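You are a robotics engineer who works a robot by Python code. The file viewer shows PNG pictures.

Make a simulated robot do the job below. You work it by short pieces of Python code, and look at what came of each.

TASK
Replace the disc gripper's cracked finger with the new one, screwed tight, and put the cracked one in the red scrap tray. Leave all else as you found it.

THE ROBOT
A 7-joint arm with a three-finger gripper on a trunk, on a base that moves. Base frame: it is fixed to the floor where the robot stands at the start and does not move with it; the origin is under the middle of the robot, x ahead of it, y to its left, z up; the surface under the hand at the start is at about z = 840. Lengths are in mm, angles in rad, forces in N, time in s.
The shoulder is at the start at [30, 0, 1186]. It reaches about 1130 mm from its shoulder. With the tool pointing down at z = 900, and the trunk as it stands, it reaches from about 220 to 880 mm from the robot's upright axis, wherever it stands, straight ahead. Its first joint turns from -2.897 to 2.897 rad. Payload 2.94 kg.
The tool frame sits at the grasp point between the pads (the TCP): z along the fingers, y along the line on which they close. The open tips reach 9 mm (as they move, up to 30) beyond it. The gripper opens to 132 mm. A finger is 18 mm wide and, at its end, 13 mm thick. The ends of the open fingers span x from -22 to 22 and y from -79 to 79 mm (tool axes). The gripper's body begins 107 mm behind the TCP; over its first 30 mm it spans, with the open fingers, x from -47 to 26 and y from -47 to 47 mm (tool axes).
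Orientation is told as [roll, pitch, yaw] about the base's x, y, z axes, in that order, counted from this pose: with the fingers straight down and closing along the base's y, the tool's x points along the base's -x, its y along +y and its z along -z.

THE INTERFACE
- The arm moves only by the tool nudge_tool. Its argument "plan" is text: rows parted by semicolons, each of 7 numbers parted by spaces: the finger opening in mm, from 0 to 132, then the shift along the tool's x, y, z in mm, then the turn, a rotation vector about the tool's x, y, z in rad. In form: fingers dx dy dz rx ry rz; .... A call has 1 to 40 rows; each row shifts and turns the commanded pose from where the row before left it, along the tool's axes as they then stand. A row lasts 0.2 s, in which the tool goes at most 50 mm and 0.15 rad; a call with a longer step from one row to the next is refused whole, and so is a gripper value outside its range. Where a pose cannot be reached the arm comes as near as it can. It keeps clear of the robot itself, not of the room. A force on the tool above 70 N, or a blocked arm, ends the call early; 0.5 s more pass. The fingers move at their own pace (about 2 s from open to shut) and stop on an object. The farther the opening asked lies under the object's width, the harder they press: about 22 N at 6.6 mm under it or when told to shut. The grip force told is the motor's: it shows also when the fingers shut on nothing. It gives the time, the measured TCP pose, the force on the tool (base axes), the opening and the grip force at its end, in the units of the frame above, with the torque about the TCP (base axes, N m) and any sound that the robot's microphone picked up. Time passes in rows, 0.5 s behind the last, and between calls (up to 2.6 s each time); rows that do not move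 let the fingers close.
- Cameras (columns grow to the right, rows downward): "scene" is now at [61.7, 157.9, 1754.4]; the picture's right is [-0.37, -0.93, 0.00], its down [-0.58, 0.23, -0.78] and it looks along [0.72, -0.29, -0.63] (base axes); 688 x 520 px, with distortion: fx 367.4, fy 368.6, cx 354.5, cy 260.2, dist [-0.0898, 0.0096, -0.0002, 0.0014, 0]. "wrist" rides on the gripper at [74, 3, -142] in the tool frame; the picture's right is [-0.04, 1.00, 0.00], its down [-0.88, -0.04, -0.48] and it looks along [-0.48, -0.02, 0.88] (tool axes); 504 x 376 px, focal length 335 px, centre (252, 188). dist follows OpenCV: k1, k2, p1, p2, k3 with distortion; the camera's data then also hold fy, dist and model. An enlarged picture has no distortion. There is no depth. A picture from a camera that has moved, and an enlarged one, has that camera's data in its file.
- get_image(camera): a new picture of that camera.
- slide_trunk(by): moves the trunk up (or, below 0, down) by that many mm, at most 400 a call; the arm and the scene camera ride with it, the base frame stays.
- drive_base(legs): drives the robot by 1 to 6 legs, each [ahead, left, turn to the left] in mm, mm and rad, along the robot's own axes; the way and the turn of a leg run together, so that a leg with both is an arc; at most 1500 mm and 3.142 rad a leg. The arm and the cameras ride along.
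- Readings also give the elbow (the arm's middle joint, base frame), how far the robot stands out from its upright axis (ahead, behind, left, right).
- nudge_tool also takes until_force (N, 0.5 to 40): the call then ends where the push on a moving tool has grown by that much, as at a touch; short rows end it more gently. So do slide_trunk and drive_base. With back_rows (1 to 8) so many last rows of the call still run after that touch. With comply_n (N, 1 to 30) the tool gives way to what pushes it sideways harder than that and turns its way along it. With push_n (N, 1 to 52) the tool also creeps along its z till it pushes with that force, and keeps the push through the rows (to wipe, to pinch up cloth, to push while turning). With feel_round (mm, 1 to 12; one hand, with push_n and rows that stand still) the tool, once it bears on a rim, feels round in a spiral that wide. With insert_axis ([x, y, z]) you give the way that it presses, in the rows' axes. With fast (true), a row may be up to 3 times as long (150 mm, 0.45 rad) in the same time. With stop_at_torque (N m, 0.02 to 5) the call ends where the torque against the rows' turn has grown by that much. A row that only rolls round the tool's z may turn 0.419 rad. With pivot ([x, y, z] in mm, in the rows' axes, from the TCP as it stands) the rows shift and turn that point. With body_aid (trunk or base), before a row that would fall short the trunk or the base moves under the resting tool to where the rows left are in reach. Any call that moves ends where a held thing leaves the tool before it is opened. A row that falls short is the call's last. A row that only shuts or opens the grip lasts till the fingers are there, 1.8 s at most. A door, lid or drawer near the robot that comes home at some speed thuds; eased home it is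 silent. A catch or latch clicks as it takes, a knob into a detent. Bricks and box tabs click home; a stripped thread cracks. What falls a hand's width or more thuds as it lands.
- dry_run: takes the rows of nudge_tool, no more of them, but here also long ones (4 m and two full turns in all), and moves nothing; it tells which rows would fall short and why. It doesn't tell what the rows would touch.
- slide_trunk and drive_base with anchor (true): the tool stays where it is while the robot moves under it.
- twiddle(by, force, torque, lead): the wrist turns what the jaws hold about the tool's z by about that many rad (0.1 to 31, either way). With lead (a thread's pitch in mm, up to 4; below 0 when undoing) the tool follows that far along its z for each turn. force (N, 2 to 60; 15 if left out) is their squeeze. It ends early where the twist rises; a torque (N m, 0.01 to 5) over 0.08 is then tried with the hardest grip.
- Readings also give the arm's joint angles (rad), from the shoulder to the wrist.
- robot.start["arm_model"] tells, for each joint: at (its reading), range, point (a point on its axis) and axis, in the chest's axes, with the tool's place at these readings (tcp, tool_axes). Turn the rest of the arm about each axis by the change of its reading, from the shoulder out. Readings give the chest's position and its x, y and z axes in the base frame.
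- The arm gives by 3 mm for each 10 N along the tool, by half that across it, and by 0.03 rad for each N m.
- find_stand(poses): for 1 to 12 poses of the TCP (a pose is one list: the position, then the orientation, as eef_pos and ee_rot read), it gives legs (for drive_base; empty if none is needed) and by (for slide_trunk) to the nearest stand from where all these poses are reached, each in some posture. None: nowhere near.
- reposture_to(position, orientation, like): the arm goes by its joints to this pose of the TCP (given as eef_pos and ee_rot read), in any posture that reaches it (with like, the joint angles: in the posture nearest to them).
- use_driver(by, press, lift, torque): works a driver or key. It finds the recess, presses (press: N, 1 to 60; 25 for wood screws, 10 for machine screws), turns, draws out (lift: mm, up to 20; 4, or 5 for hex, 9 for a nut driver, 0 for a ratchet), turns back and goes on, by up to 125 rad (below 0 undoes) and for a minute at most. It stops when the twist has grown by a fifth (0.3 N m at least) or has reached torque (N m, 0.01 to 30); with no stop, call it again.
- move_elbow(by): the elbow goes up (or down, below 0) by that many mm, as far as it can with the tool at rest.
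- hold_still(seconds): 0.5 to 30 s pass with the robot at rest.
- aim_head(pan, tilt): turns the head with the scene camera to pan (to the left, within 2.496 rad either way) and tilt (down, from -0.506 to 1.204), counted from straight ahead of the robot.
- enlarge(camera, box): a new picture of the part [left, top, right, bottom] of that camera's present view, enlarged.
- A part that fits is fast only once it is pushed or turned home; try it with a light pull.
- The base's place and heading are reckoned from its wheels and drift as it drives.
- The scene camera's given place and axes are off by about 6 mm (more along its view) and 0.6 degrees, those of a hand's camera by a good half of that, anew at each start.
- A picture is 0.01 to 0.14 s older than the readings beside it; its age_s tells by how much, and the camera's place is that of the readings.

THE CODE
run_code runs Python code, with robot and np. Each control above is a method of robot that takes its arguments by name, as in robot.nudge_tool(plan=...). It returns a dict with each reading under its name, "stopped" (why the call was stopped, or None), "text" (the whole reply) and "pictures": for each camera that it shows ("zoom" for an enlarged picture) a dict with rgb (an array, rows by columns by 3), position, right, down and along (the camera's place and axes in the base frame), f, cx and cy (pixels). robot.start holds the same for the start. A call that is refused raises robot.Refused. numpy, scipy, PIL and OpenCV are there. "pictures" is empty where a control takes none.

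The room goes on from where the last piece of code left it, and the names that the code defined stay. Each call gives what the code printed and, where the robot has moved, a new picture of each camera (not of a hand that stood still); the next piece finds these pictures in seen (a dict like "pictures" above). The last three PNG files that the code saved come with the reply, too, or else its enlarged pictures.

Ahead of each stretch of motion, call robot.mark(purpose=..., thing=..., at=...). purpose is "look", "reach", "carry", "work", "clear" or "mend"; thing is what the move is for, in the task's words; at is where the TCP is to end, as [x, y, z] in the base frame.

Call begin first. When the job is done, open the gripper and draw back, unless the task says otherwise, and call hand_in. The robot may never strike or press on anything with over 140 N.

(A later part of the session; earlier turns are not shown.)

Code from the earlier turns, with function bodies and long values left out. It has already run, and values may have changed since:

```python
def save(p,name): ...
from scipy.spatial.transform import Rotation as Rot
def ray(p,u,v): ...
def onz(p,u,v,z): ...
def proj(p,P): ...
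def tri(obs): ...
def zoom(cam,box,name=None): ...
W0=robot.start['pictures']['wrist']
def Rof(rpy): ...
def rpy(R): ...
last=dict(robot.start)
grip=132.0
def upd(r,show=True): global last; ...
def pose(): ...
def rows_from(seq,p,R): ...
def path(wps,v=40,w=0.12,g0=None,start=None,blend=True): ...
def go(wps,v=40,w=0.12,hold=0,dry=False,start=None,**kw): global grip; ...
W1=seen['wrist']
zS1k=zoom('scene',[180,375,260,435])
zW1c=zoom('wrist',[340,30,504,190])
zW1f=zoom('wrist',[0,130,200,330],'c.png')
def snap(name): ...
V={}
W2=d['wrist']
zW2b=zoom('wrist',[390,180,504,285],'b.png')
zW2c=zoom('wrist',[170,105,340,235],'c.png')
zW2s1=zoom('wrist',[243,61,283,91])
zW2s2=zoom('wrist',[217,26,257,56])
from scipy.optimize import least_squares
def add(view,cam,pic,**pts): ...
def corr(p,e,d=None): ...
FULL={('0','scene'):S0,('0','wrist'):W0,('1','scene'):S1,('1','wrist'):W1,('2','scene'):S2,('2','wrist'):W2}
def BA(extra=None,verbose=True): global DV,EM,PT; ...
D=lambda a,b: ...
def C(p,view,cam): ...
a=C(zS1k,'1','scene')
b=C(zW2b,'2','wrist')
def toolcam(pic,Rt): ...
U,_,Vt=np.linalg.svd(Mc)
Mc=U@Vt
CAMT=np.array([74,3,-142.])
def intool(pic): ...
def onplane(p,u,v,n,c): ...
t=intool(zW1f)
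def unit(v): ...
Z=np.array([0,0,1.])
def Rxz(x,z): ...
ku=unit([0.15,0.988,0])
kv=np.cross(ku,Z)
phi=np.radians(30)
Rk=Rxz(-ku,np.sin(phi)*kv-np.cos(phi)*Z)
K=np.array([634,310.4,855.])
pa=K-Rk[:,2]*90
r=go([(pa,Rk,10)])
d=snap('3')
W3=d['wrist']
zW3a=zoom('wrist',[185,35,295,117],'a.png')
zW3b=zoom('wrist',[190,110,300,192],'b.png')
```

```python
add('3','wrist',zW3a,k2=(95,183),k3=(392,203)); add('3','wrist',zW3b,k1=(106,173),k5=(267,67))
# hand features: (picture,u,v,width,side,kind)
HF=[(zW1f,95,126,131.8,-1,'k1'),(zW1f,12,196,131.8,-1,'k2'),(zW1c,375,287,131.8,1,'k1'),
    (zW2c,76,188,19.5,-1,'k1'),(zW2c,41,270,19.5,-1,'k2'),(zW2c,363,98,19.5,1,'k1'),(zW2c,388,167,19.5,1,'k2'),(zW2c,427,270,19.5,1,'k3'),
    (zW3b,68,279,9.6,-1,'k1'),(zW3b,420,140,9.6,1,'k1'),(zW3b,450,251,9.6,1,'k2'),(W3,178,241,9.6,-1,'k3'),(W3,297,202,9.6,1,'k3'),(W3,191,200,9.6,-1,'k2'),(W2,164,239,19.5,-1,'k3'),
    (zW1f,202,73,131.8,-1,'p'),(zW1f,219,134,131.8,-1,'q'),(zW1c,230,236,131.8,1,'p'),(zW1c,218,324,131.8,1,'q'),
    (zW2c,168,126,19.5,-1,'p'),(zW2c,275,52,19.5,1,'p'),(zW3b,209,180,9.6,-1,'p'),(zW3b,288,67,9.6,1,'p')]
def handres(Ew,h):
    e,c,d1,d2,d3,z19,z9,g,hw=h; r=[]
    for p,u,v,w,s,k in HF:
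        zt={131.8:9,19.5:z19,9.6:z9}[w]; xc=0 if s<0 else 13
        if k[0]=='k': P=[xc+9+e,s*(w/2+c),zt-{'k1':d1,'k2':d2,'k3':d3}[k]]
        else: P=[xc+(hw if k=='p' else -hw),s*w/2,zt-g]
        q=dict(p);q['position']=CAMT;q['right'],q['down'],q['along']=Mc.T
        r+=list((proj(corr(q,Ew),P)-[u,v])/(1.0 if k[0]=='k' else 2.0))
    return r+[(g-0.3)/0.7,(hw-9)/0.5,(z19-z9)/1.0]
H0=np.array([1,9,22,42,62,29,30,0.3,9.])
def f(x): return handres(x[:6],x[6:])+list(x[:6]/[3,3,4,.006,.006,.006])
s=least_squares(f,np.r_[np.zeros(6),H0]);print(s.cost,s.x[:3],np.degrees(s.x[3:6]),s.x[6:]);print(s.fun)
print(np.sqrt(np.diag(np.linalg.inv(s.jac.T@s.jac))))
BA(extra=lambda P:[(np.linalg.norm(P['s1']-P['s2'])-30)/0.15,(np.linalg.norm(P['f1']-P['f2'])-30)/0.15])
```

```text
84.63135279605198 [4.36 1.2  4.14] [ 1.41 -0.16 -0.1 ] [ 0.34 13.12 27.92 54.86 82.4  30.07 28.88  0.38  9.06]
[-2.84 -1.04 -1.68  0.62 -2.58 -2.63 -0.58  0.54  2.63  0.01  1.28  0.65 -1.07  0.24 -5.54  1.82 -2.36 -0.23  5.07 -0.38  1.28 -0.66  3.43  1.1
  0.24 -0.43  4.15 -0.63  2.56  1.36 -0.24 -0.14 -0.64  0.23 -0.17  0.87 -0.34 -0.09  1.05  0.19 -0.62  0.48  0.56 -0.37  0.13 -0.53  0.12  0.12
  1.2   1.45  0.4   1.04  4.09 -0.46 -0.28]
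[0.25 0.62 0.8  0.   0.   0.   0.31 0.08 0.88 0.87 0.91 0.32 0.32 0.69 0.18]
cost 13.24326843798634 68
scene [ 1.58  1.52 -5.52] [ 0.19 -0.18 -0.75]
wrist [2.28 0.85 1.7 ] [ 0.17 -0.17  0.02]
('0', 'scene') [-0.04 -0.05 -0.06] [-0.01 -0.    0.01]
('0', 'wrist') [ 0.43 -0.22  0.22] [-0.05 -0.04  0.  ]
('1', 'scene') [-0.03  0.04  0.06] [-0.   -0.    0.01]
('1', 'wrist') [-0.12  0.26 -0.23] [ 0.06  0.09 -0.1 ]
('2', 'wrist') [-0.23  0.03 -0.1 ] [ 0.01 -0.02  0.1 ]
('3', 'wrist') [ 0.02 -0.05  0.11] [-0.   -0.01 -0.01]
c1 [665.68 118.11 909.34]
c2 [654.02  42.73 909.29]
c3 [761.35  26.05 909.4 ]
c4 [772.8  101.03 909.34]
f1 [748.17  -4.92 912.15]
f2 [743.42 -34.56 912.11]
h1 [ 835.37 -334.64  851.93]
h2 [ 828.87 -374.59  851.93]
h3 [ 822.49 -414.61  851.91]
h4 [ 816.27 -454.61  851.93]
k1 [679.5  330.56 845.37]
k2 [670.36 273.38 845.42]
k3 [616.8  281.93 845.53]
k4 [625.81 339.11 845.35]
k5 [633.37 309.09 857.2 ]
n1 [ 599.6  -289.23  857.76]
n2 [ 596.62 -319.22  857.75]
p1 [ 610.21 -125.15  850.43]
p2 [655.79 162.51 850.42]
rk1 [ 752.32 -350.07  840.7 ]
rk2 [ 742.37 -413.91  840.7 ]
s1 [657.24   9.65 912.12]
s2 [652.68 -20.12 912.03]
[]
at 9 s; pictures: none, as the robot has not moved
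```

```python
def handres(Ew,h):
    e,c,d1,d2,d3,z19,z9,g,hw,c2,c3,xo=h; r=[]
    for p,u,v,w,s,k in HF:
        zt={131.8:9,19.5:z19,9.6:z9}[w]; xc=0 if s<0 else xo
        if k[0]=='k': P=[xc+9+e,s*(w/2+{'k1':c,'k2':c2,'k3':c3}[k]),zt-{'k1':d1,'k2':d2,'k3':d3}[k]]
        else: P=[xc+(hw if k=='p' else -hw),s*w/2,zt-g]
        q=dict(p);q['position']=CAMT;q['right'],q['down'],q['along']=Mc.T
        r+=list((proj(corr(q,Ew),P)-[u,v])/(1.0 if k[0]=='k' else 2.0))
    return r+[(g-0.3)/0.7,(hw-9)/0.5,(z19-z9)/1.0,(xo-13)/0.5]
H0=np.array([1,13,22,42,62,29,30,0.3,9.,13,13,13])
s=least_squares(f,np.r_[np.zeros(6),H0]);print(s.cost,s.x[:3],np.degrees(s.x[3:6]),s.x[6:]);print(s.fun)
EH=s.x[:6].copy()
def intool(pic,E=None):
    q=dict(pic);q['position']=CAMT.copy();q['right'],q['down'],q['along']=Mc.T;return corr(q,EH if E is None else E)
def world2tool(P,view,E=None):
    c=C(FULL[(view,'wrist')],view,'wrist');M=np.array([c['right'],c['down'],c['along']]).T
    q=M.T@(P-c['position']);t=intool(c,E);return t['position']+np.array([t['right'],t['down'],t['along']]).T@q
FULL[('3','wrist')]=W3
a=C(zW3a,'3','wrist');b=C(zW3b,'3','wrist')
A=onz(a,287,160,854.7);B=onz(b,287,339,854.7);Sh=onz(a,88,90,854.7);print(A,B,Sh,unit(B-A))
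for E in (EH,EM['wrist']):
    print([world2tool(x,'3',E) for x in (A,B,Sh,PT['k5']-2.5*Z,PT['k3'],PT['k4'])])
for n,(u,v) in dict(Rnear_top=(419,83),Rnear_in=(425,150),Rfar=(24,72),Rfar_in=(30,134),plate=(454,72)).items(): print(n,onz(a,u,v,852.2),onz(a,u,v,842))
```

```text
21.62993424845263 [ 5.33 -2.48  3.81] [ 0.13 -0.51 -0.13] [ 1.23 12.62 28.76 54.31 80.38 29.54 28.28  0.47  9.02 13.33 14.2  13.08]
[-2.25 -0.2   0.39  0.08 -1.13 -1.01  0.52  0.52 -0.33 -0.26 -1.2   0.19 -0.93  0.46 -0.89  0.32 -0.38  0.33  0.36 -0.51  1.21  0.34 -0.03 -0.04
  2.03 -0.81  3.04 -0.57 -0.53  0.03  0.18  0.15  0.05 -0.07  0.53  1.39  0.09  0.01  1.26  0.04 -0.29  0.2   0.91 -0.39  0.49 -0.76  0.24  0.04
  1.26  0.16  1.78 -0.83  0.95  0.37 -1.48 -0.37]
[627.66 273.2  854.7 ] [641.03 356.8  854.7 ] [660.32 259.32 854.7 ] [0.16 0.99 0.  ]
[array([38.5 ,  1.51, 92.9 ]), array([-46.16,   0.9 ,  93.16]), array([ 47.31, -28.44, 109.75]), array([ 2.16,  1.28, 93.  ]), array([31.49, 16.51, 94.98]), array([-26.39,  16.29,  95.25])]
[array([36.83, -0.14, 89.51]), array([-47.83,  -0.7 ,  89.82]), array([ 45.63, -29.99, 106.55]), array([ 0.49, -0.35, 89.63]), array([29.82, 14.87, 91.5 ]), array([-28.05,  14.69,  91.8 ])]
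Rnear_top [606.41 266.01 852.2 ] [611.59 266.52 842.  ]
Rnear_in [606.91 274.64 852.2 ] [612.11 275.59 842.  ]
Rfar [673.88 255.15 852.2 ] [682.5  255.11 842.  ]
Rfar_in [675.6  264.15 852.2 ] [684.31 264.57 842.  ]
plate [601.04 265.36 852.2 ] [605.95 265.84 842.  ]
at 9 s; pictures: none, as the robot has not moved
```

```python
def step(d,rot=(0,0,0),g=None,n=None,hold=0,**kw):
    """a shift (and turn) in the tool's axes, eased over n rows"""
    global grip
    g=grip if g is None else g
    d=np.array(d,float);rot=np.array(rot,float)
    if n is None: n=int(max(np.linalg.norm(d)/20,np.linalg.norm(rot)/0.08))+1
    wt=np.ones(n)
    if n>=3: wt[0]=wt[-1]=0.5
    wt/=wt.sum(); s=np.cumsum(wt)
    seq=[(g,d*si,Rot.from_rotvec(rot*si).as_matrix()) for si in s]; seq+=[seq[-1]]*hold
    r=robot.nudge_tool(plan=rows_from(seq,np.zeros(3),np.eye(3)),**kw); grip=g
    return upd(r)
r=step([1.5,1.2,56],n=5)
d=snap('4');W4=d['wrist'];FULL[('4','wrist')]=W4
zW4a=zoom('wrist',[165,30,325,150],'a.png')
zW4b=zoom('wrist',[195,105,305,187],'b.png')
```

```text
t 10.3 pos [615.3, 308.5, 884.6] rot [-0.518, -0.001, 1.42] F [0.6, -0.3, -0.6] M [0.0, 0.0, -0.03] w 9.6 gf 0.1 stop None
4 cam in tool [  71.74    3.18 -141.51]
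at 10 s; pictures: scene, wrist, a.png, b.png
```

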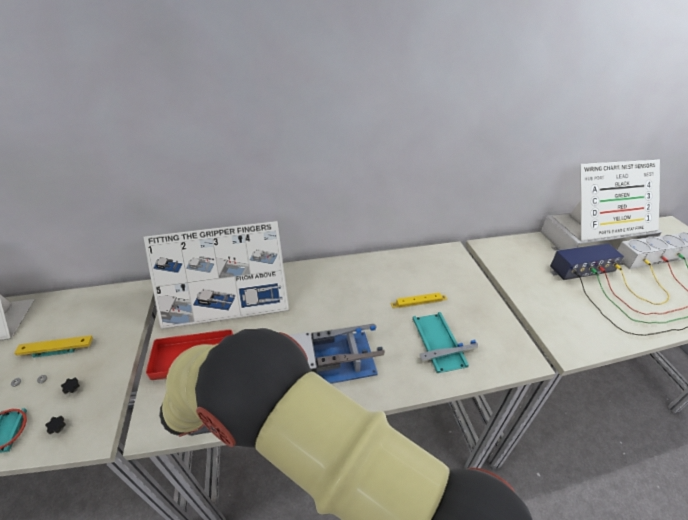

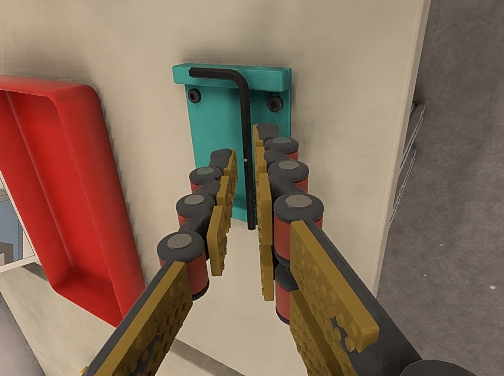

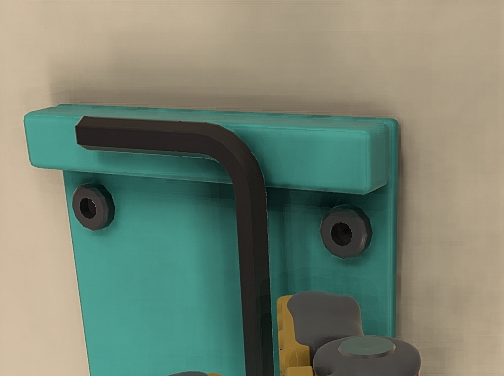

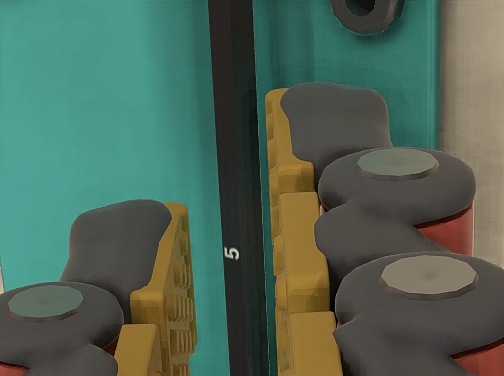

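```python
add('4','wrist',zW4a,k2=(88,207),k3=(342,234)); add('4','wrist',zW4b,k5=(232,253))
EX=lambda P:[(np.linalg.norm(P['s1']-P['s2'])-30)/0.15,(np.linalg.norm(P['f1']-P['f2'])-30)/0.15]
BA(extra=EX,verbose=False);print(EM['wrist'][:3],np.degrees(EM['wrist'][3:]),PT['k5'],PT['k3'],DV[('4','wrist')])
a=C(zW4a,'4','wrist');b=C(zW4b,'4','wrist');zk=PT['k5'][2]-2.5
A=onz(a,252,200,zk);B=onz(b,249,370,zk);Sh=onz(a,79,133,zk);print(A,B,Sh,unit(B-A))
print([world2tool(x,'4') for x in (A,B,Sh,PT['k5']-2.5*Z,PT['k3'],PT['k4'])])
t=intool(zW4b);print(onplane(t,189,203,[1,0,0],9),onplane(t,265,89,[1,0,0],22))
```

```text
[2.51 0.53 1.63] [ 0.15 -0.16  0.02] [632.95 309.25 857.45] [616.44 282.12 845.83] [ 0.07 -0.41 -0.27 -0.    0.   -0.  ]
[627.05 273.69 854.95] [635.58 326.39 854.95] [659.89 259.48 854.95] [0.16 0.99 0.  ]
[array([35.6 ,  1.22, 36.5 ]), array([-17.78,   0.73,  36.66]), array([ 44.71, -28.97,  53.39]), array([-0.45,  0.76, 36.68]), array([28.84, 15.93, 38.71]), array([-29.  ,  15.72,  38.91])]
[ 9.   -4.67 27.58] [22.    4.67 27.94]
at 10 s; pictures: none, as the robot has not moved
```

```python
r=robot.nudge_tool(plan='10 0 0.8 6 0 0 0; 10 0 0 4 0 0 0; 10 0 0 2 0 0 0;'+';'.join(['10 0 0 0.8 0 0 0']*6),until_force=2.0);upd(r);print(r['text'])
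d=snap('5');W5=d['wrist'];FULL[('5','wrist')]=W5
zW5a=zoom('wrist',[160,45,320,165],'a.png')
zW5b=zoom('wrist',[195,115,305,197],'b.png')
```

```text
t 11.7 pos [618.8, 309.2, 874.2] rot [-0.52, -0.001, 1.419] F [0.5, 0.1, 0.0] M [-0.03, 0.02, 0.0] w 9.6 gf 0.1 stop stopped in row 4: the force on the tool changed by as much as was asked; the commanded pose now lies on the row's line, as far along as the tool got
time_s: 11.7
eef_pos: [618.8, 309.2, 874.2]
ee_rot: [-0.52, -0.001, 1.419]
contact_force: [0.5, 0.1, 0.0]
moment: [-0.03, 0.02, 0.0]
grip_width: 9.6
grasp_force: 0.1
joint angles: [-0.623, 0.328, 0.899, 1.337, -1.112, 0.396, 0.213]
elbow: [272.9, 173.9, 1433.4]
joints allow a turn about the tool's z of: [3.142, -3.491]
trunk travel left (down, up): [-250.0, 290.0]
robot x, y, heading: [-1.0, -0.2, -0.001]
stands out: [648.0, 270.0, 382.0, 270.0]
chest position: [4.6, 5.0, 1186.2]
chest axes: [[1.0, 0.0, -0.0044], [0.0, 1.0, -0.0035], [0.0044, 0.0035, 1.0]]
head pan, tilt: [-0.382, 0.675]
stopped in row 4: the force on the tool changed by as much as was asked; the commanded pose now lies on the row's line, as far along as the tool got
5 cam in tool [  74.32    2.86 -141.27]
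at 12 s; pictures: scene, wrist, a.png, b.png
```

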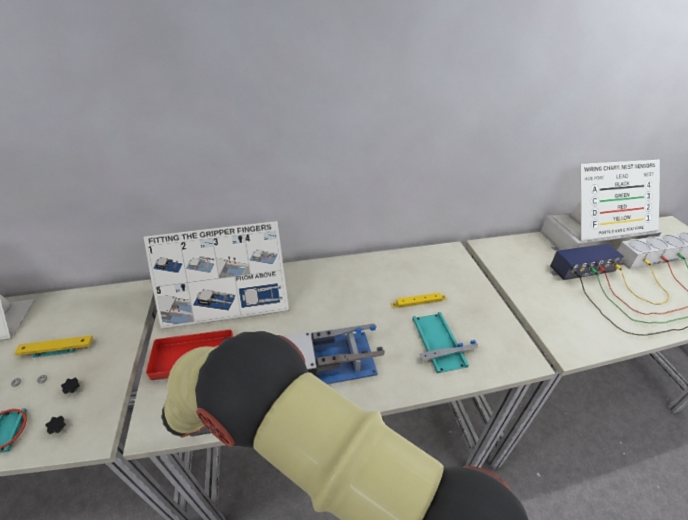

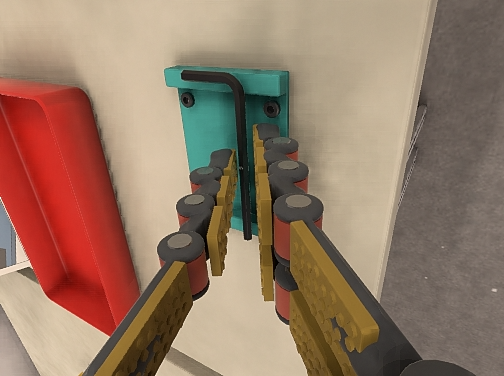

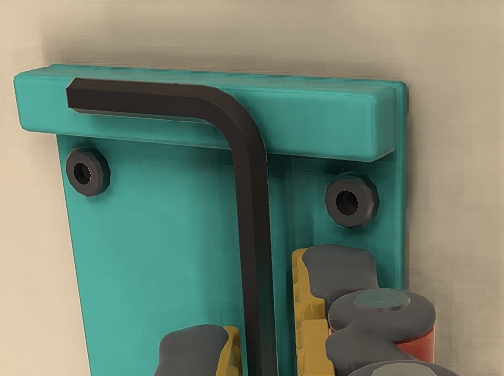

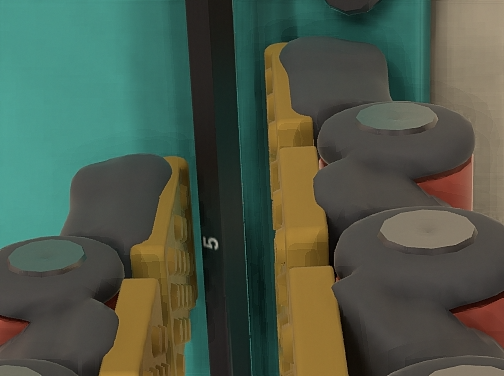

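```python
add('5','wrist',zW5a,k2=(82,173),k3=(348,203)); add('5','wrist',zW5b,k5=(211,243))
BA(extra=EX,verbose=False);print(EM['wrist'][:3],np.degrees(EM['wrist'][3:]),PT['k5'],PT['k3'],DV[('5','wrist')])
a=C(zW5a,'5','wrist');b=C(zW5b,'5','wrist');zk=PT['k5'][2]-2.5
A=onz(a,251,170,zk);B=onz(b,230,370,zk);Sh=onz(a,69,95,zk);print(A,B,Sh,unit(B-A))
print([world2tool(x,'5') for x in (A,B,Sh,PT['k5']-2.5*Z,PT['k3'],PT['k4'])])
print(W5['position']-W4['position'],Rk.T@(W5['position']-W4['position']))
```

```text
[2.47 0.66 1.62] [ 0.17 -0.15  0.02] [632.85 308.99 857.74] [616.34 281.87 846.15] [ 0.04  0.44 -0.19  0.    0.   -0.  ]
[627.23 273.77 855.24] [635.66 326.96 855.24] [660.11 259.09 855.24] [0.16 0.99 0.  ]
[array([35.52, -1.07, 25.71]), array([-18.34,  -1.44,  25.9 ]), array([ 45.13, -31.33,  42.69]), array([-0.15, -1.34, 25.85]), array([29.12, 13.83, 27.77]), array([-28.68,  13.57,  28.08])]
[  3.2  -1.8 -10.6] [ 1.3   2.33 10.9 ]
at 12 s; pictures: none, as the robot has not moved
```

```python
r=robot.nudge_tool(plan='10 0 -1.5 0.3 0 0 0; 10 0 -1.5 0.7 0 0 0;'+';'.join(['10 0 0 0.6 0 0 0']*4),until_force=3.0);upd(r)
d=snap('6');W6=d['wrist'];FULL[('6','wrist')]=W6
zW6a=zoom('wrist',[160,45,320,165],'a.png')
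zW6b=zoom('wrist',[195,115,305,197],'b.png')
print(Rk.T@(W6['position']-W5['position']))
```

```text
t 13.7 pos [623.4, 309.8, 874.4] rot [-0.518, -0.002, 1.418] F [-1.2, 0.5, 1.7] M [-0.01, 0.04, -0.02] w 9.1 gf 0.0 stop stopped in row 6: the force on the tool changed by as much as was asked; the commanded pose now lies on the row's line, as far along as the tool got
6 cam in tool [  73.58    1.35 -141.82]
[-1.97 -5.66  1.53]
at 14 s; pictures: scene, wrist, a.png, b.png
```

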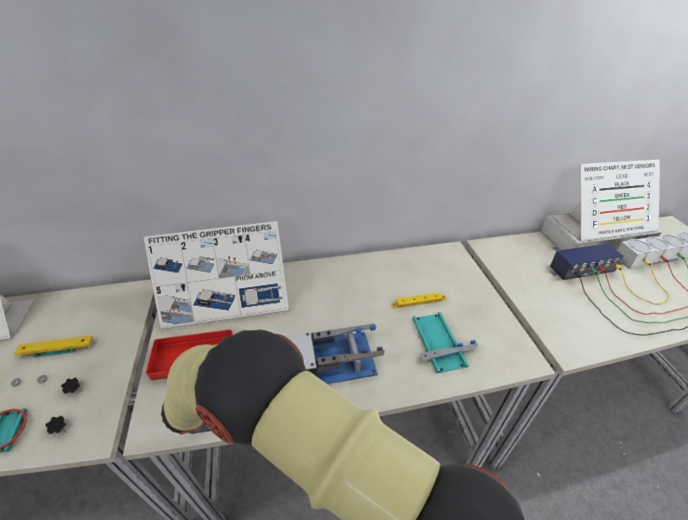

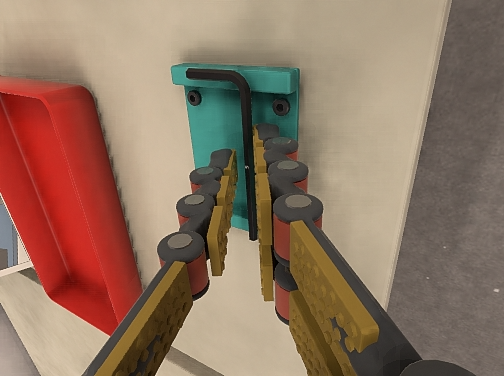

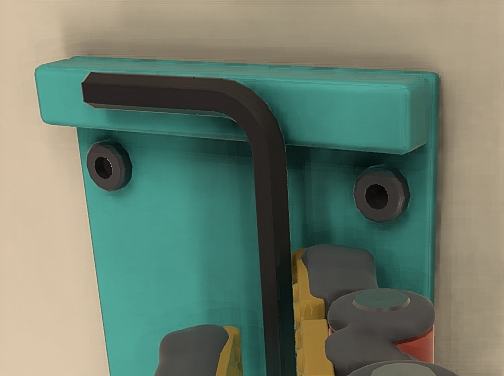

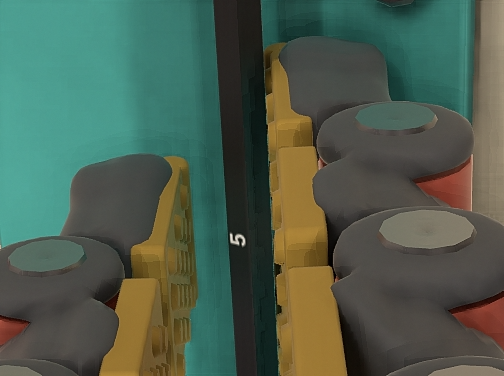

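```python
add('6','wrist',zW6a,k2=(104,166),k3=(378,197))
BA(extra=EX,verbose=False);print(DV[('6','wrist')])
a=C(zW6a,'6','wrist');b=C(zW6b,'6','wrist');zk=PT['k5'][2]-2.5
A=onz(a,270,170,zk);B=onz(b,255,370,zk);Sh=onz(a,85,90,zk);L5=onz(b,238,240,zk+2.5)-2.5*Z;print(A,B,Sh,L5,unit(B-A))
print([world2tool(x,'6') for x in (A,B,Sh,L5,PT['k3'],PT['k4'])])
```

```text
[-0.31 -0.06 -0.88 -0.    0.    0.  ]
[629.09 274.68 855.7 ] [637.21 327.41 855.7 ] [661.81 259.37 855.7 ] [634.27 309.21 855.7 ] [0.15 0.99 0.  ]
[array([35.7 ,  1.92, 24.37]), array([-17.65,   1.68,  24.46]), array([ 46.03, -28.28,  41.28]), array([ 0.79,  1.88, 24.36]), array([30.54, 18.45, 25.51]), array([-27.21,  18.1 ,  25.84])]
at 14 s; pictures: none, as the robot has not moved
```

```python
r=step([0,0,0],g=0,n=1,hold=2)
zW7=zoom('wrist',[160,45,320,165],'a.png')
robot.mark(purpose='carry',thing='hex key',at=[630,-30,965])
p,R=pose()
r=go([(p+[0,0,45],R,0)],v=15)
d=snap('7');W7=d['wrist']
zW7a=zoom('wrist',[160,45,320,165],'b.png')
zW7b=zoom('wrist',[175,120,335,260],'c.png')
```

```text
t 15.1 pos [623.5, 309.3, 874.0] rot [-0.518, 0.0, 1.418] F [-0.3, 0.1, 0.0] M [-0.01, 0.02, -0.01] w 5.2 gf 20.7 stop None
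t 16.6 pos [623.0, 310.2, 918.3] rot [-0.518, 0.0, 1.418] F [-0.9, 0.4, 0.3] M [-0.02, 0.01, -0.01] w 5.2 gf 20.7 stop None
7 cam in tool [  74.95    0.87 -141.49]
at 17 s; pictures: scene, wrist, a.png, b.png, c.png
```

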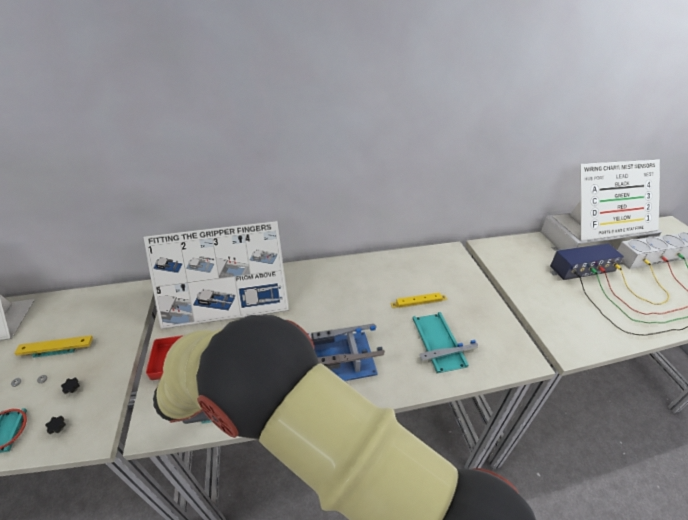

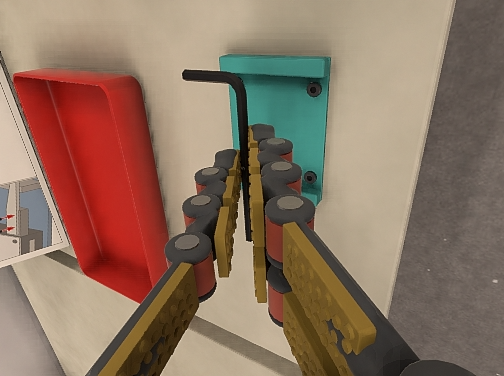

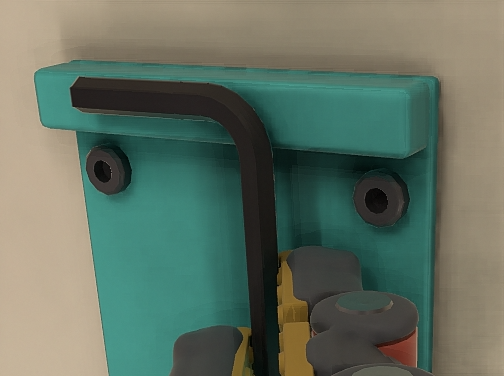

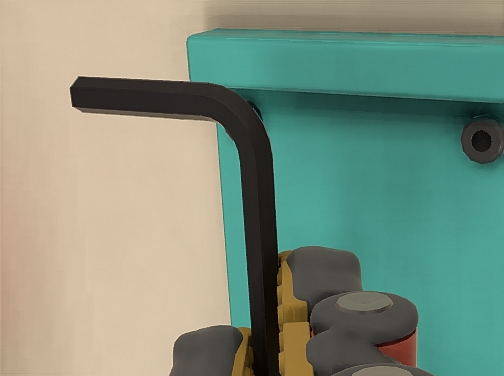

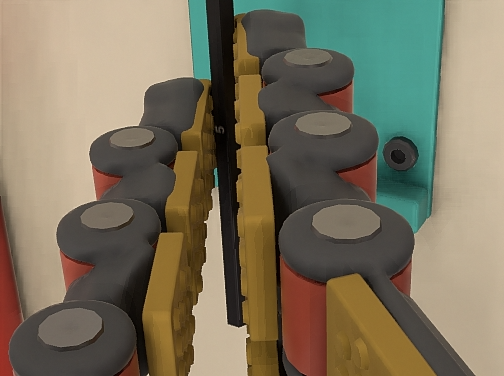

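```python
def hexang(pic,pts,z):
    P=np.array([onz(pic,u,v,z) for u,v in pts]);c=P.mean(0);a=np.arctan2(P[:,1]-c[1],P[:,0]-c[0])
    return c,np.degrees(np.angle(np.exp(6j*a).sum())/6)%60,np.linalg.norm(P-c,axis=1).mean()
zs=PT['s1'][2]
print(hexang(C(zW2s1,'2','wrist'),[(244,139),(291,156),(297,208),(256,241),(210,222),(205,170)],zs))
print(hexang(C(zW2s2,'2','wrist'),[(239,142),(288,162),(297,218),(256,255),(208,234),(199,178)],zs))
print(PT['s1'],PT['s2'])
t=intool(zW7a)
print('bend-side axis',onplane(t,257,170,[0,0,1],24.4),onplane(intool(zW7b),236,324,[0,0,1],24.4))
n=np.array([0,0.5,0.866]);print('tip',onplane(t,74,92,n,n@[0,0,24.4]),onplane(t,190,99,n,n@[0,0,24.4]))
KT=np.array([45.3,-29.2,41.3]); KD=unit([0,-0.866,0.5]); KX=np.array([1.,0,0])
def keypose(tip,ang,KT_=None):
    """hand pose that puts the key's tip at tip, short arm down, long arm pointing from the screw toward azimuth ang (deg)"""
    a=np.radians(ang);xw=-np.array([np.cos(a),np.sin(a),0]);dw=-Z
    x=unit(KX-KD*(KX@KD))
    R=np.array([xw,dw,np.cross(xw,dw)]).T@np.array([x,KD,np.cross(x,KD)])
    return np.array(tip)-R@(KT if KT_ is None else KT_),R
for ang in (-150,-120,-90,-60,-30):
    q,Q=keypose(PT['s2']+[0,0,10],ang);print(ang,q,rpy(Q),Q[:,2])
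    p,R=pose()
    print(robot.dry_run(plan=rows_from([(0,p+[0,-60,80],R),(0,q+[0,0,30],Q),(0,q,Q)],p,R))['text'])
```

```text
(array([656.77,  10.01, 912.83]), np.float64(50.55891180832866), np.float64(2.9743977616609545))
(array([652.2 , -19.8 , 912.83]), np.float64(51.1185191099911), np.float64(2.9662477215247836))
[656.72   9.97 912.83] [652.18 -19.78 912.74]
bend-side axis [35.78 -0.07 24.4 ] [-48.49  -0.78  24.4 ]
tip [ 45.7  -30.25  41.87] [ 45.72 -10.01  30.18]
-150 [602.37 -24.1  968.68] [ 1.05  0.   -2.62] [ 0.43 -0.75 -0.5 ]
every row is in reach
-120 [611.2  -48.42 968.68] [ 1.05  0.   -2.09] [ 0.75 -0.43 -0.5 ]
every row is in reach
-90 [631.01 -65.08 968.68] [ 1.05  0.   -1.57] [ 0.87  0.   -0.5 ]
every row is in reach
-60 [656.5  -69.59 968.68] [ 1.05  0.   -1.05] [ 0.75  0.43 -0.5 ]
every row is in reach
-30 [680.83 -60.76 968.68] [ 1.05  0.   -0.52] [ 0.43  0.75 -0.5 ]
every row is in reach
at 17 s; pictures: scene, wrist
```

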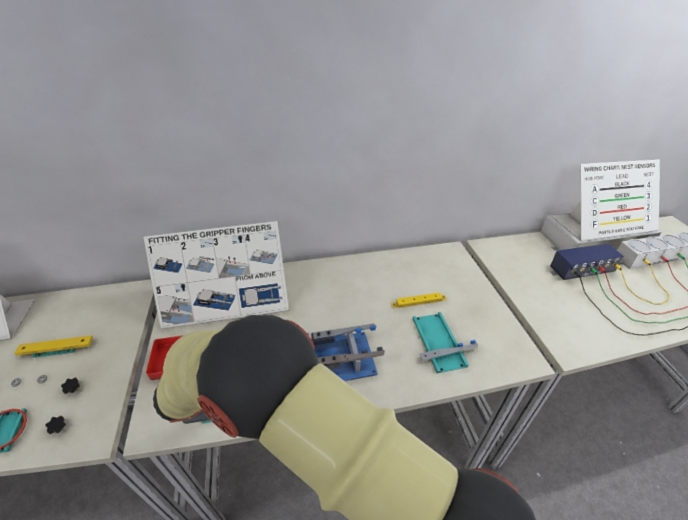

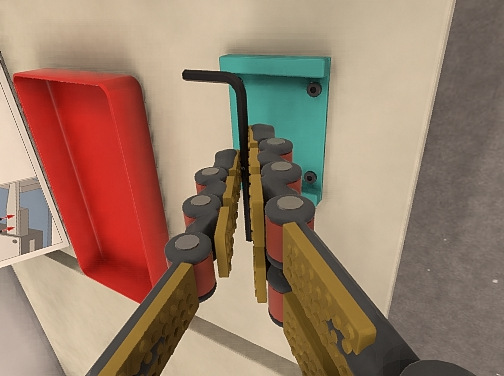

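```python
AM=robot.start['arm_model'];q0=np.array(AM['at']);AP=np.array(AM['point']);AX=np.array([unit(a) for a in AM['axis']]);RNG=np.array(AM['range'])
def FK(q):
    T=np.eye(3);t=np.zeros(3);pts=[];axs=[]
    for i in range(7):
        pts.append(T@AP[i]+t);axs.append(T@AX[i])
        Ri=Rot.from_rotvec(AX[i]*(q[i]-q0[i])).as_matrix();t=T@(AP[i]-Ri@AP[i])+t;T=T@Ri
    Cc=np.array(last['chest axes']).T;c=np.array(last['chest position'])
    return Cc@(T@np.array(AM['tcp'])+t)+c,Cc@T@np.array(AM['tool_axes']).T,np.array(pts)@Cc.T+c,np.array(axs)@Cc.T
def IK(q,p,R):
    q=np.array(q,float)
    for _ in range(60):
        x,Q,P,A=FK(q);e=np.r_[(p-x)/300,Rot.from_matrix(R@Q.T).as_rotvec()]
        if np.linalg.norm(e)<1e-4:break
        J=np.r_[np.cross(A,x-P).T/300,A.T];dq=J.T@np.linalg.solve(J@J.T+1e-3*np.eye(6),e)
        q=np.clip(q+dq*min(1,0.2/np.abs(dq).max()),RNG[:,0],RNG[:,1])
    return q,np.linalg.norm(e)
def simpath(wps,every=2,**k):
    seq,p,R=path(wps,**k);q=np.array(last['joint angles'])
    for i,(g,x,Q) in enumerate(seq):
        q,e=IK(q,x,Q)
        if i%every==0 or i==len(seq)-1:
            P=FK(q)[2];print(i,q,'e%.3f'%e,'tcp',x.round(0),'wrist',P[5].round(0),'elbow',P[3].round(0))
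    return q
print(FK(last['joint angles'])[0],last['eef_pos'])
p,R=pose()
q1,Q1=keypose(PT['s2']+[0,0,25],-129.0)
simpath([(q1,Q1,0)])
print('other way round')
simpath([([620,150,1010],Rof([0.1,0,-0.3]),0),(q1,Q1,0)]+[(*keypose(PT['s2']+[0,0,25],a),0) for a in (-110,-90,-70,-50)],every=3)
```

```text
[620.48 308.21 923.25] [623.0, 310.2, 918.3]
0 [-0.61  0.32  0.78  1.41 -0.98  0.43  0.03] e0.000 tcp [623. 306. 919.] wrist [ 493.  328. 1153.] elbow [ 267.  170. 1462.]
2 [-0.59  0.36  0.69  1.48 -0.92  0.47 -0.23] e0.000 tcp [622. 280. 924.] wrist [ 502.  316. 1161.] elbow [ 274.  165. 1473.]
4 [-0.56  0.38  0.61  1.53 -0.89  0.52 -0.5 ] e0.000 tcp [620. 251. 929.] wrist [ 509.  305. 1167.] elbow [ 279.  160. 1480.]
6 [-0.54  0.4   0.57  1.56 -0.9   0.58 -0.72] e0.000 tcp [619. 222. 935.] wrist [ 514.  294. 1171.] elbow [ 282.  155. 1485.]
8 [-0.53  0.4   0.54  1.6  -0.94  0.64 -0.91] e0.000 tcp [618. 193. 940.] wrist [ 515.  283. 1171.] elbow [ 285.  151. 1489.]
10 [-0.51  0.4   0.53  1.63 -1.01  0.69 -1.08] e0.000 tcp [616. 163. 946.] wrist [ 513.  272. 1168.] elbow [ 286.  146. 1491.]
12 [-0.49  0.4   0.53  1.66 -1.11  0.73 -1.22] e0.000 tcp [615. 134. 951.] wrist [ 508.  259. 1163.] elbow [ 287.  141. 1493.]
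14 [-0.47  0.39  0.54  1.71 -1.22  0.76 -1.35] e0.000 tcp [614. 105. 956.] wrist [ 499.  243. 1156.] elbow [ 287.  135. 1495.]
16 [-0.45  0.37  0.55  1.75 -1.35  0.79 -1.46] e0.000 tcp [612.  76. 962.] wrist [ 488.  223. 1148.] elbow [ 286.  127. 1497.]
18 [-0.42  0.35  0.57  1.8  -1.51  0.82 -1.56] e0.000 tcp [611.  47. 967.] wrist [ 474.  200. 1139.] elbow [ 286.  117. 1499.]
20 [-0.38  0.32  0.6   1.85 -1.67  0.85 -1.65] e0.000 tcp [610.  17. 973.] wrist [ 459.  173. 1131.] elbow [ 285.  105. 1501.]
22 [-0.32  0.3   0.62  1.91 -1.86  0.87 -1.74] e0.000 tcp [609. -12. 978.] wrist [ 443.  141. 1123.] elbow [ 285.   89. 1503.]
24 [-0.26  0.27  0.65  1.95 -2.03  0.9  -1.82] e0.000 tcp [607. -37. 983.] wrist [ 429.  110. 1118.] elbow [ 284.   72. 1505.]
25 [-0.25  0.27  0.65  1.96 -2.06  0.9  -1.84] e0.000 tcp [607. -42. 984.] wrist [ 427.  104. 1118.] elbow [ 284.   69. 1505.]
other way round
0 [-0.61  0.32  0.79  1.4  -0.96  0.43  0.08] e0.000 tcp [623. 307. 920.] wrist [ 494.  329. 1154.] elbow [ 266.  169. 1462.]
3 [-0.56  0.33  0.7   1.43 -0.7   0.49  0.09] e0.000 tcp [622. 278. 937.] wrist [ 518.  309. 1182.] elbow [ 272.  155. 1478.]
6 [-0.49  0.32  0.65  1.44 -0.44  0.57  0.13] e0.000 tcp [622. 246. 955.] wrist [ 547.  277. 1211.] elbow [ 277.  134. 1491.]
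9 [-0.4   0.31  0.61  1.44 -0.23  0.66  0.21] e0.000 tcp [621. 214. 973.] wrist [ 574.  235. 1237.] elbow [ 280.  110. 1502.]
12 [-0.31  0.3   0.58  1.44 -0.04  0.73  0.3 ] e0.000 tcp [621. 182. 992.] wrist [ 597.  183. 1259.] elbow [ 283.   84. 1511.]
15 [-0.21  0.28  0.56  1.45  0.13  0.8   0.42] e0.000 tcp [ 620.  150. 1010.] wrist [ 612.  124. 1277.] elbow [ 282.   56. 1519.]
18 [-0.16  0.13  0.65  1.61  0.15  0.5   0.64] e0.000 tcp [ 618.  117. 1005.] wrist [ 553.   88. 1264.] elbow [ 245.   38. 1537.]
21 [-0.14  0.03  0.72  1.74 -0.02  0.19  1.07] e0.000 tcp [ 616.   84. 1001.] wrist [ 499.   69. 1242.] elbow [ 219.   30. 1546.]
24 [-0.15 -0.45  1.43  1.39 -0.76  0.21  2.08] e0.000 tcp [613.  51. 996.] wrist [ 455.   67. 1212.] elbow [ 141.   20. 1479.]
27 [-0.18 -0.65  1.66  1.29 -1.43  0.34  3.  ] e0.137 tcp [611.  19. 992.] wrist [ 434.   77. 1205.] elbow [ 105.   17. 1449.]
30 [-0.25 -0.93  1.66  1.27 -1.5   0.64  3.  ] e0.886 tcp [609. -14. 987.] wrist [ 412.  101. 1329.] elbow [  30.    3. 1460.]
33 [-0.27 -1.03  1.66  1.27 -1.54  0.83  3.  ] e1.161 tcp [609. -44. 984.] wrist [ 393.  103. 1364.] elbow [   4.   -4. 1459.]
36 [-0.08 -1.47  1.66  1.57 -1.75  0.41  3.  ] e1.374 tcp [620. -58. 984.] wrist [ 304.   24. 1383.] elbow [-108.   -8. 1422.]
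39 [ 0.24 -0.44  1.59  1.42 -0.59 -0.53  1.93] e0.000 tcp [636. -66. 984.] wrist [ 404.  -88. 1118.] elbow [ 153.  -27. 1442.]
42 [ 0.4  -0.14  1.37  1.35 -1.25 -0.76  2.2 ] e0.000 tcp [653. -69. 984.] wrist [ 444. -171. 1118.] elbow [ 208.  -71. 1444.]
45 [ 0.45  0.04  1.25  1.24 -1.56 -0.91  2.3 ] e0.000 tcp [665. -68. 984.] wrist [ 487. -217. 1118.] elbow [ 243.  -99. 1432.]
at 17 s; pictures: none, as the robot has not moved
```

```python
KT=np.array([45.5,-29.8,41.6])
def slerp(A,B,f): return A@Rot.from_rotvec(f*Rot.from_matrix(A.T@B).as_rotvec()).as_matrix()
p,R=pose()
ang=170.6
q1,Q1=keypose(PT['s1']+[0,0,12],ang)
wps=[([618,215,985],slerp(R,Q1,0.45),0),(q1+[0,25,22],slerp(R,Q1,0.93),0),(q1,Q1,0)]
simpath(wps,every=3)
for a in (170,200,230,245): print(a,IK(simq:=IK([-0.4,0.3,0.6,1.6,-1.5,1.0,-1.2],*keypose(PT['s1'],170))[0],*keypose(PT['s1'],a)))
robot.mark(purpose='carry',thing='hex key',at=q1.tolist())
r=go(wps);print(r['joint angles'])
d=snap('8');W8=d['wrist'];FULL[('8','wrist')]=W8
zW8=zoom('wrist',[120,30,280,150],'a.png')
```

```text
0 [-0.61  0.34  0.75  1.42 -0.94  0.43 -0.  ] e0.000 tcp [623. 307. 921.] wrist [ 497.  328. 1156.] elbow [ 269.  170. 1465.]
3 [-0.55  0.45  0.49  1.51 -0.54  0.57 -0.68] e0.000 tcp [621. 275. 943.] wrist [ 541.  314. 1196.] elbow [ 288.  161. 1487.]
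6 [-0.51  0.53  0.37  1.46 -0.4   0.85 -1.13] e0.000 tcp [619. 239. 968.] wrist [ 587.  310. 1224.] elbow [ 305.  155. 1486.]
9 [-0.48  0.61  0.3   1.38 -0.4   1.11 -1.45] e0.000 tcp [618. 199. 986.] wrist [ 624.  309. 1230.] elbow [ 325.  155. 1472.]
12 [-0.45  0.7   0.27  1.33 -0.5   1.29 -1.71] e0.000 tcp [617. 147. 989.] wrist [ 650.  300. 1206.] elbow [ 347.  155. 1450.]
15 [-0.43  0.76  0.27  1.32 -0.64  1.42 -1.95] e0.000 tcp [616.  94. 992.] wrist [ 660.  288. 1171.] elbow [ 364.  155. 1429.]
18 [-0.41  0.82  0.29  1.34 -0.8   1.48 -2.12] e0.000 tcp [615.  44. 977.] wrist [ 655.  270. 1115.] elbow [ 381.  153. 1404.]
19 [-0.4   0.83  0.29  1.34 -0.82  1.48 -2.14] e0.000 tcp [615.  38. 971.] wrist [ 653.  267. 1105.] elbow [ 383.  153. 1399.]
170 (array([-0.4 ,  0.82,  0.36,  1.28, -0.82,  1.48, -2.13]), np.float64(1.4854303314151032e-07))
200 (array([-0.43,  0.55,  0.53,  1.62, -1.25,  1.14, -2.06]), np.float64(1.4662726519841202e-06))
230 (array([-0.32,  0.3 ,  0.71,  1.86, -1.97,  0.93, -1.84]), np.float64(2.2551873425285434e-05))
245 (array([-0.19,  0.2 ,  0.81,  1.91, -2.42,  0.88, -1.73]), np.float64(8.298412763281061e-05))
t 21.1 pos [616.4, 37.9, 971.7] rot [1.048, 0.001, 2.98] F [-0.4, -0.3, -1.2] M [0.0, 0.02, 0.01] w 5.2 gf 20.6 stop None
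[-0.405, 0.794, 0.316, 1.347, -0.827, 1.473, -2.131]
8 cam in tool [  75.03    3.9  -142.29]
at 21 s; pictures: scene, wrist, a.png
```

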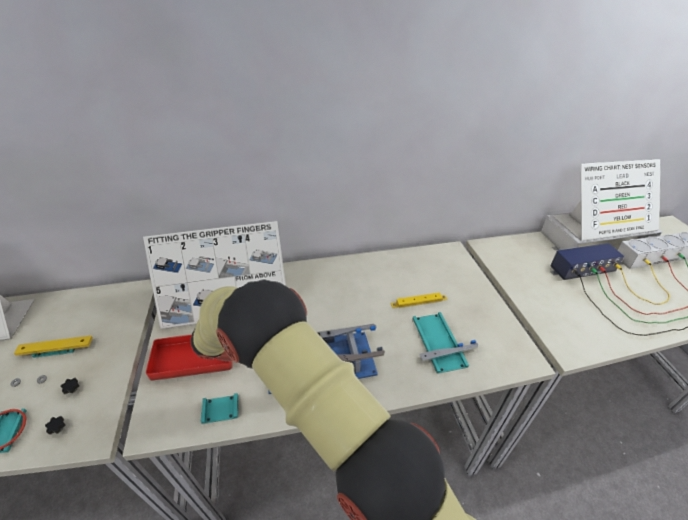

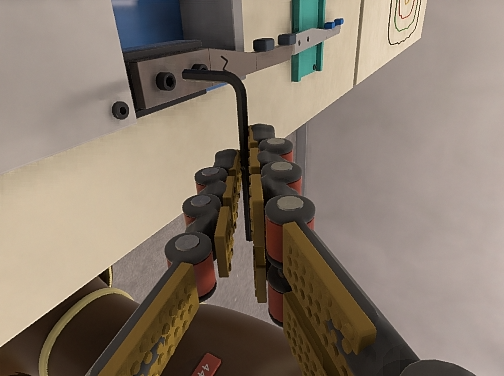

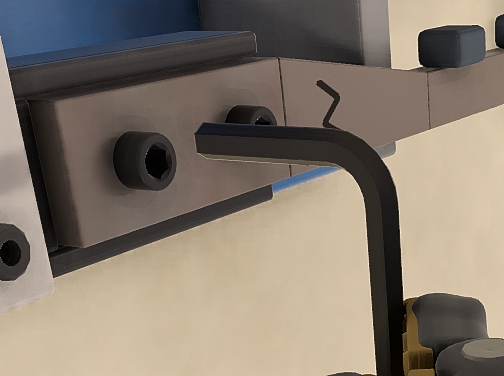

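```python
zW8a=zoom('wrist',[150,55,214,103],'a.png')
zW8b=zoom('wrist',[100,20,350,130],'b.png')
```

```text
at 21 s; pictures: a.png, b.png
```

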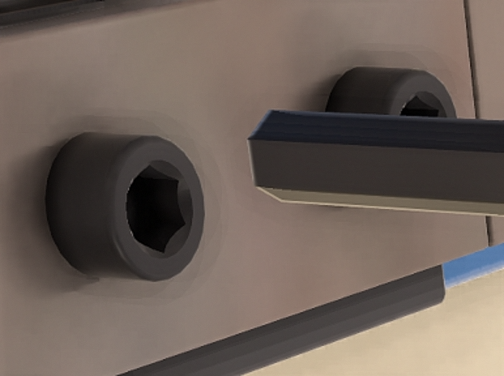

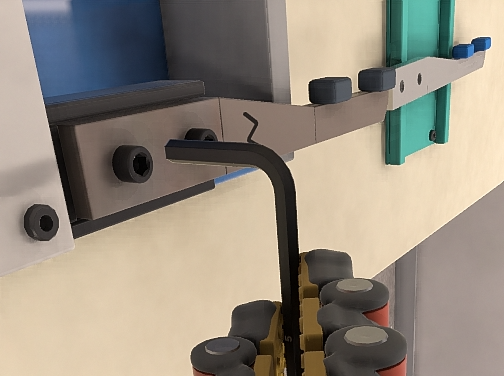

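```python
add('8','wrist',zW8a,s1=(160,208)); add('8','wrist',zW8b,c2=(42,222),n1=(403,86),n2=(419,78))
BA(extra=EX,verbose=False);print(EM['wrist'][:3],np.degrees(EM['wrist'][3:]),DV[('8','wrist')][:3],np.degrees(DV[('8','wrist')][3:]),PT['s1'],PT['s2'],PT['n1'],PT['n2'])
KN=np.cross(KD,KX)  # normal of the key's plane
print(KN)
t=intool(zW8a)
tip=onplane(t,275,157,KN,KN@[0,0,24.4]);print('tip',tip)
st=world2tool(PT['s1'],'8');print('socket',st,'offset radial, normal, down',(st-tip)@KX,(st-tip)@KN,(st-tip)@KD)
c=C(zW8a,'8','wrist')
print(hexang(c,[(159,160),(178,181),(186,223),(166,253),(135,238),(127,205)],PT['s1'][2]))
zs_t=world2tool(PT['s1']-Z,'8')-st;print('down in tool',zs_t)
a=onplane(t,500,167,KN,KN@[0,0,24.4]);print('short arm dir',unit(tip-a))
```

```text
[ 4.63 -0.31  0.81] [ 0.26 -0.34 -0.06] [ 0.25 -0.26 -0.19] [ 0.04 -0.02  0.03] [654.39   9.74 914.48] [649.91 -19.92 914.31] [ 597.13 -287.81  861.03] [ 594.28 -317.59  860.96]
[-0.    0.5   0.87]
tip [ 45.41 -29.28  41.31]
socket [ 40.86 -39.81  50.8 ] offset radial, normal, down -4.544784252628737 2.959581463134942 13.859598089346722
(array([654.28,   9.9 , 914.48]), np.float64(51.59061415864416), np.float64(3.003217686200625))
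down in tool [ 0.   -0.87  0.5 ]
short arm dir [-0.01 -0.87  0.5 ]
at 21 s; pictures: none, as the robot has not moved
```

```python
robot.mark(purpose='reach',thing='inner screw of the cracked finger',at=(np.array(last['eef_pos'])+[-4,-2,-12]).tolist())
r=step(-4.5*KX+2.8*KN+11.5*KD,n=4)
d=snap('9');W9=d['wrist'];FULL[('9','wrist')]=W9
zW9a=zoom('wrist',[155,50,219,98],'a.png')
zW9b=zoom('wrist',[100,20,350,130],'b.png')
```

```text
t 22.3 pos [612.0, 35.7, 958.7] rot [1.044, 0.0, 2.981] F [0.0, 0.4, 0.3] M [0.01, 0.01, 0.0] w 5.2 gf 21.2 stop None
9 cam in tool [  74.91    4.58 -142.69]
at 22 s; pictures: scene, wrist, a.png, b.png
```

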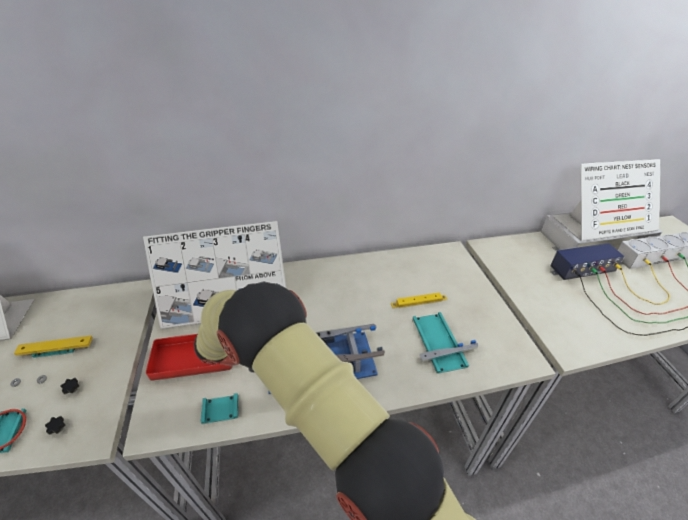

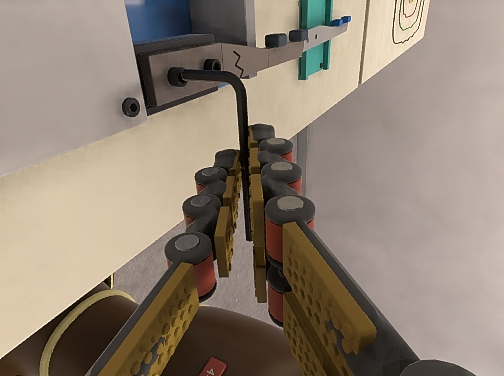

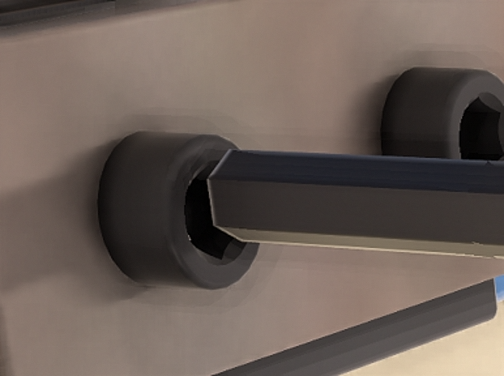

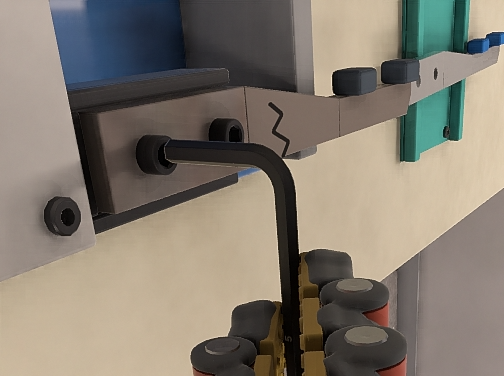

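```python
def offs(pic,u,v,tipuv):
    t=intool(pic);c=KN@[0,0,24.4]
    a=onplane(t,*tipuv,KN,c);b=onplane(t,u,v,KN,c);return (b-a)@KX,(b-a)@KD
print(offs(zW9a,217,213,(235,196)))
def rowstr(ds,g=None):
    g=grip if g is None else g
    return ';'.join('%.2f %.3f %.3f %.3f 0 0 0'%(g,*d) for d in ds)
r=robot.nudge_tool(plan=rowstr([-1.1*KX,0*KX]+[0.7*KD]*9),until_force=3.0);upd(r)
d=snap('10')
zA=zoom('wrist',[155,50,219,98],'a.png')
zB=zoom('wrist',[100,20,350,130],'b.png')
```

```text
(np.float64(-1.1629624418062363), np.float64(1.7679768186950768))
t 24.9 pos [609.9, 34.0, 955.6] rot [1.046, -0.001, 2.979] F [-0.7, -0.1, -1.3] M [-0.02, 0.06, -0.06] w 5.2 gf 20.3 stop stopped in row 11: the force on the tool changed by as much as was asked; the commanded pose now lies on the row's line, as far along as the tool got
10 cam in tool [  76.03    2.85 -145.11]
at 25 s; pictures: scene, wrist, a.png, b.png
```

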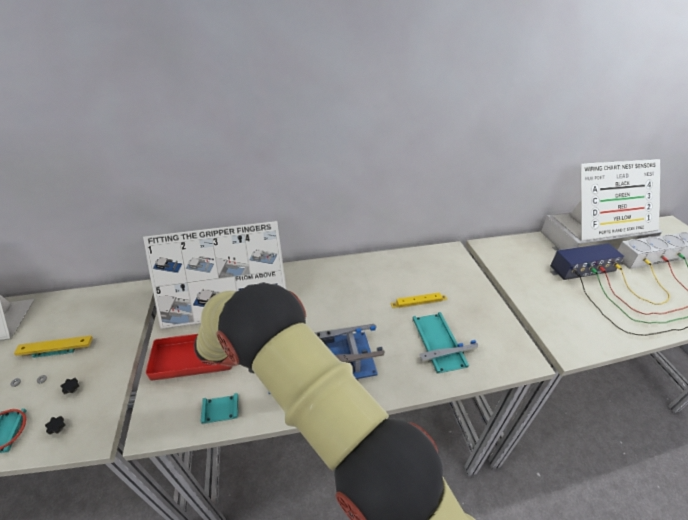

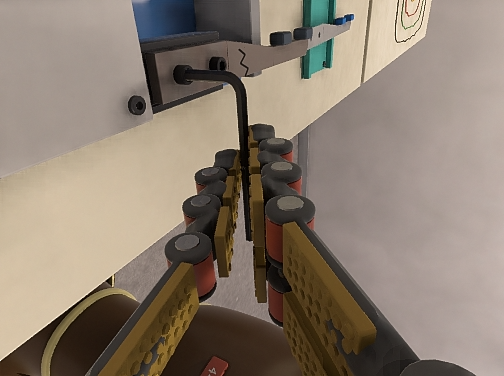

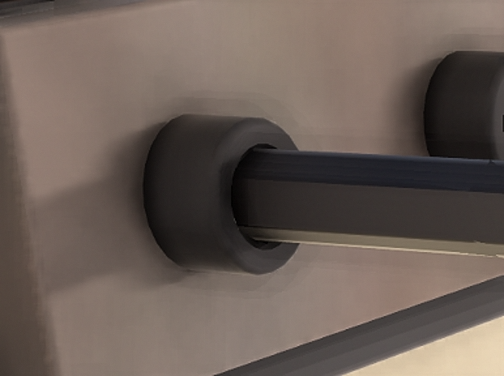

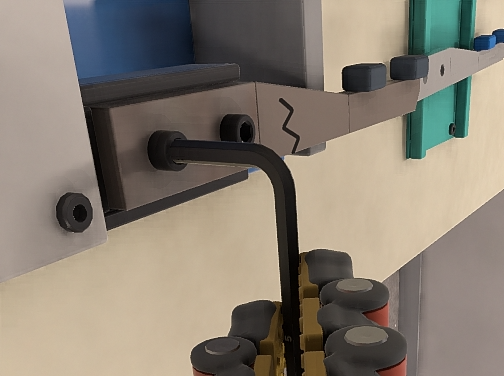

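```python
robot.mark(purpose='work',thing='inner screw of the cracked finger',at=last['eef_pos'])
r=step(1.8*KD,n=2,hold=3);print(r['text'])
zA=zoom('wrist',[155,50,219,98],'a.png')
```

```text
t 26.1 pos [611.5, 35.1, 955.2] rot [1.046, 0.001, 2.979] F [1.2, -0.4, 0.1] M [-0.04, -0.04, -0.03] w 5.2 gf 20.7 stop None
time_s: 26.1
eef_pos: [611.5, 35.1, 955.2]
ee_rot: [1.046, 0.001, 2.979]
contact_force: [1.2, -0.4, 0.1]
mean force: [0.18, -1.45, 0.0]
moment: [-0.04, -0.04, -0.03]
grip_width: 5.2
grasp_force: 20.7
joint angles: [-0.405, 0.806, 0.33, 1.353, -0.827, 1.449, -2.107]
elbow: [382.3, 152.3, 1397.0]
joints allow a turn about the tool's z of: [5.236, -0.873]
trunk travel left (down, up): [-250.0, 290.0]
robot x, y, heading: [-1.0, -0.2, -0.001]
stands out: [728.0, 270.0, 326.0, 270.0]
chest position: [6.6, 2.7, 1185.6]
chest axes: [[1.0, 0.0, -0.0058], [0.0, 1.0, -0.0026], [0.0058, 0.0026, 1.0]]
head pan, tilt: [-0.382, 0.675]
at 26 s; pictures: scene, wrist, a.png
```

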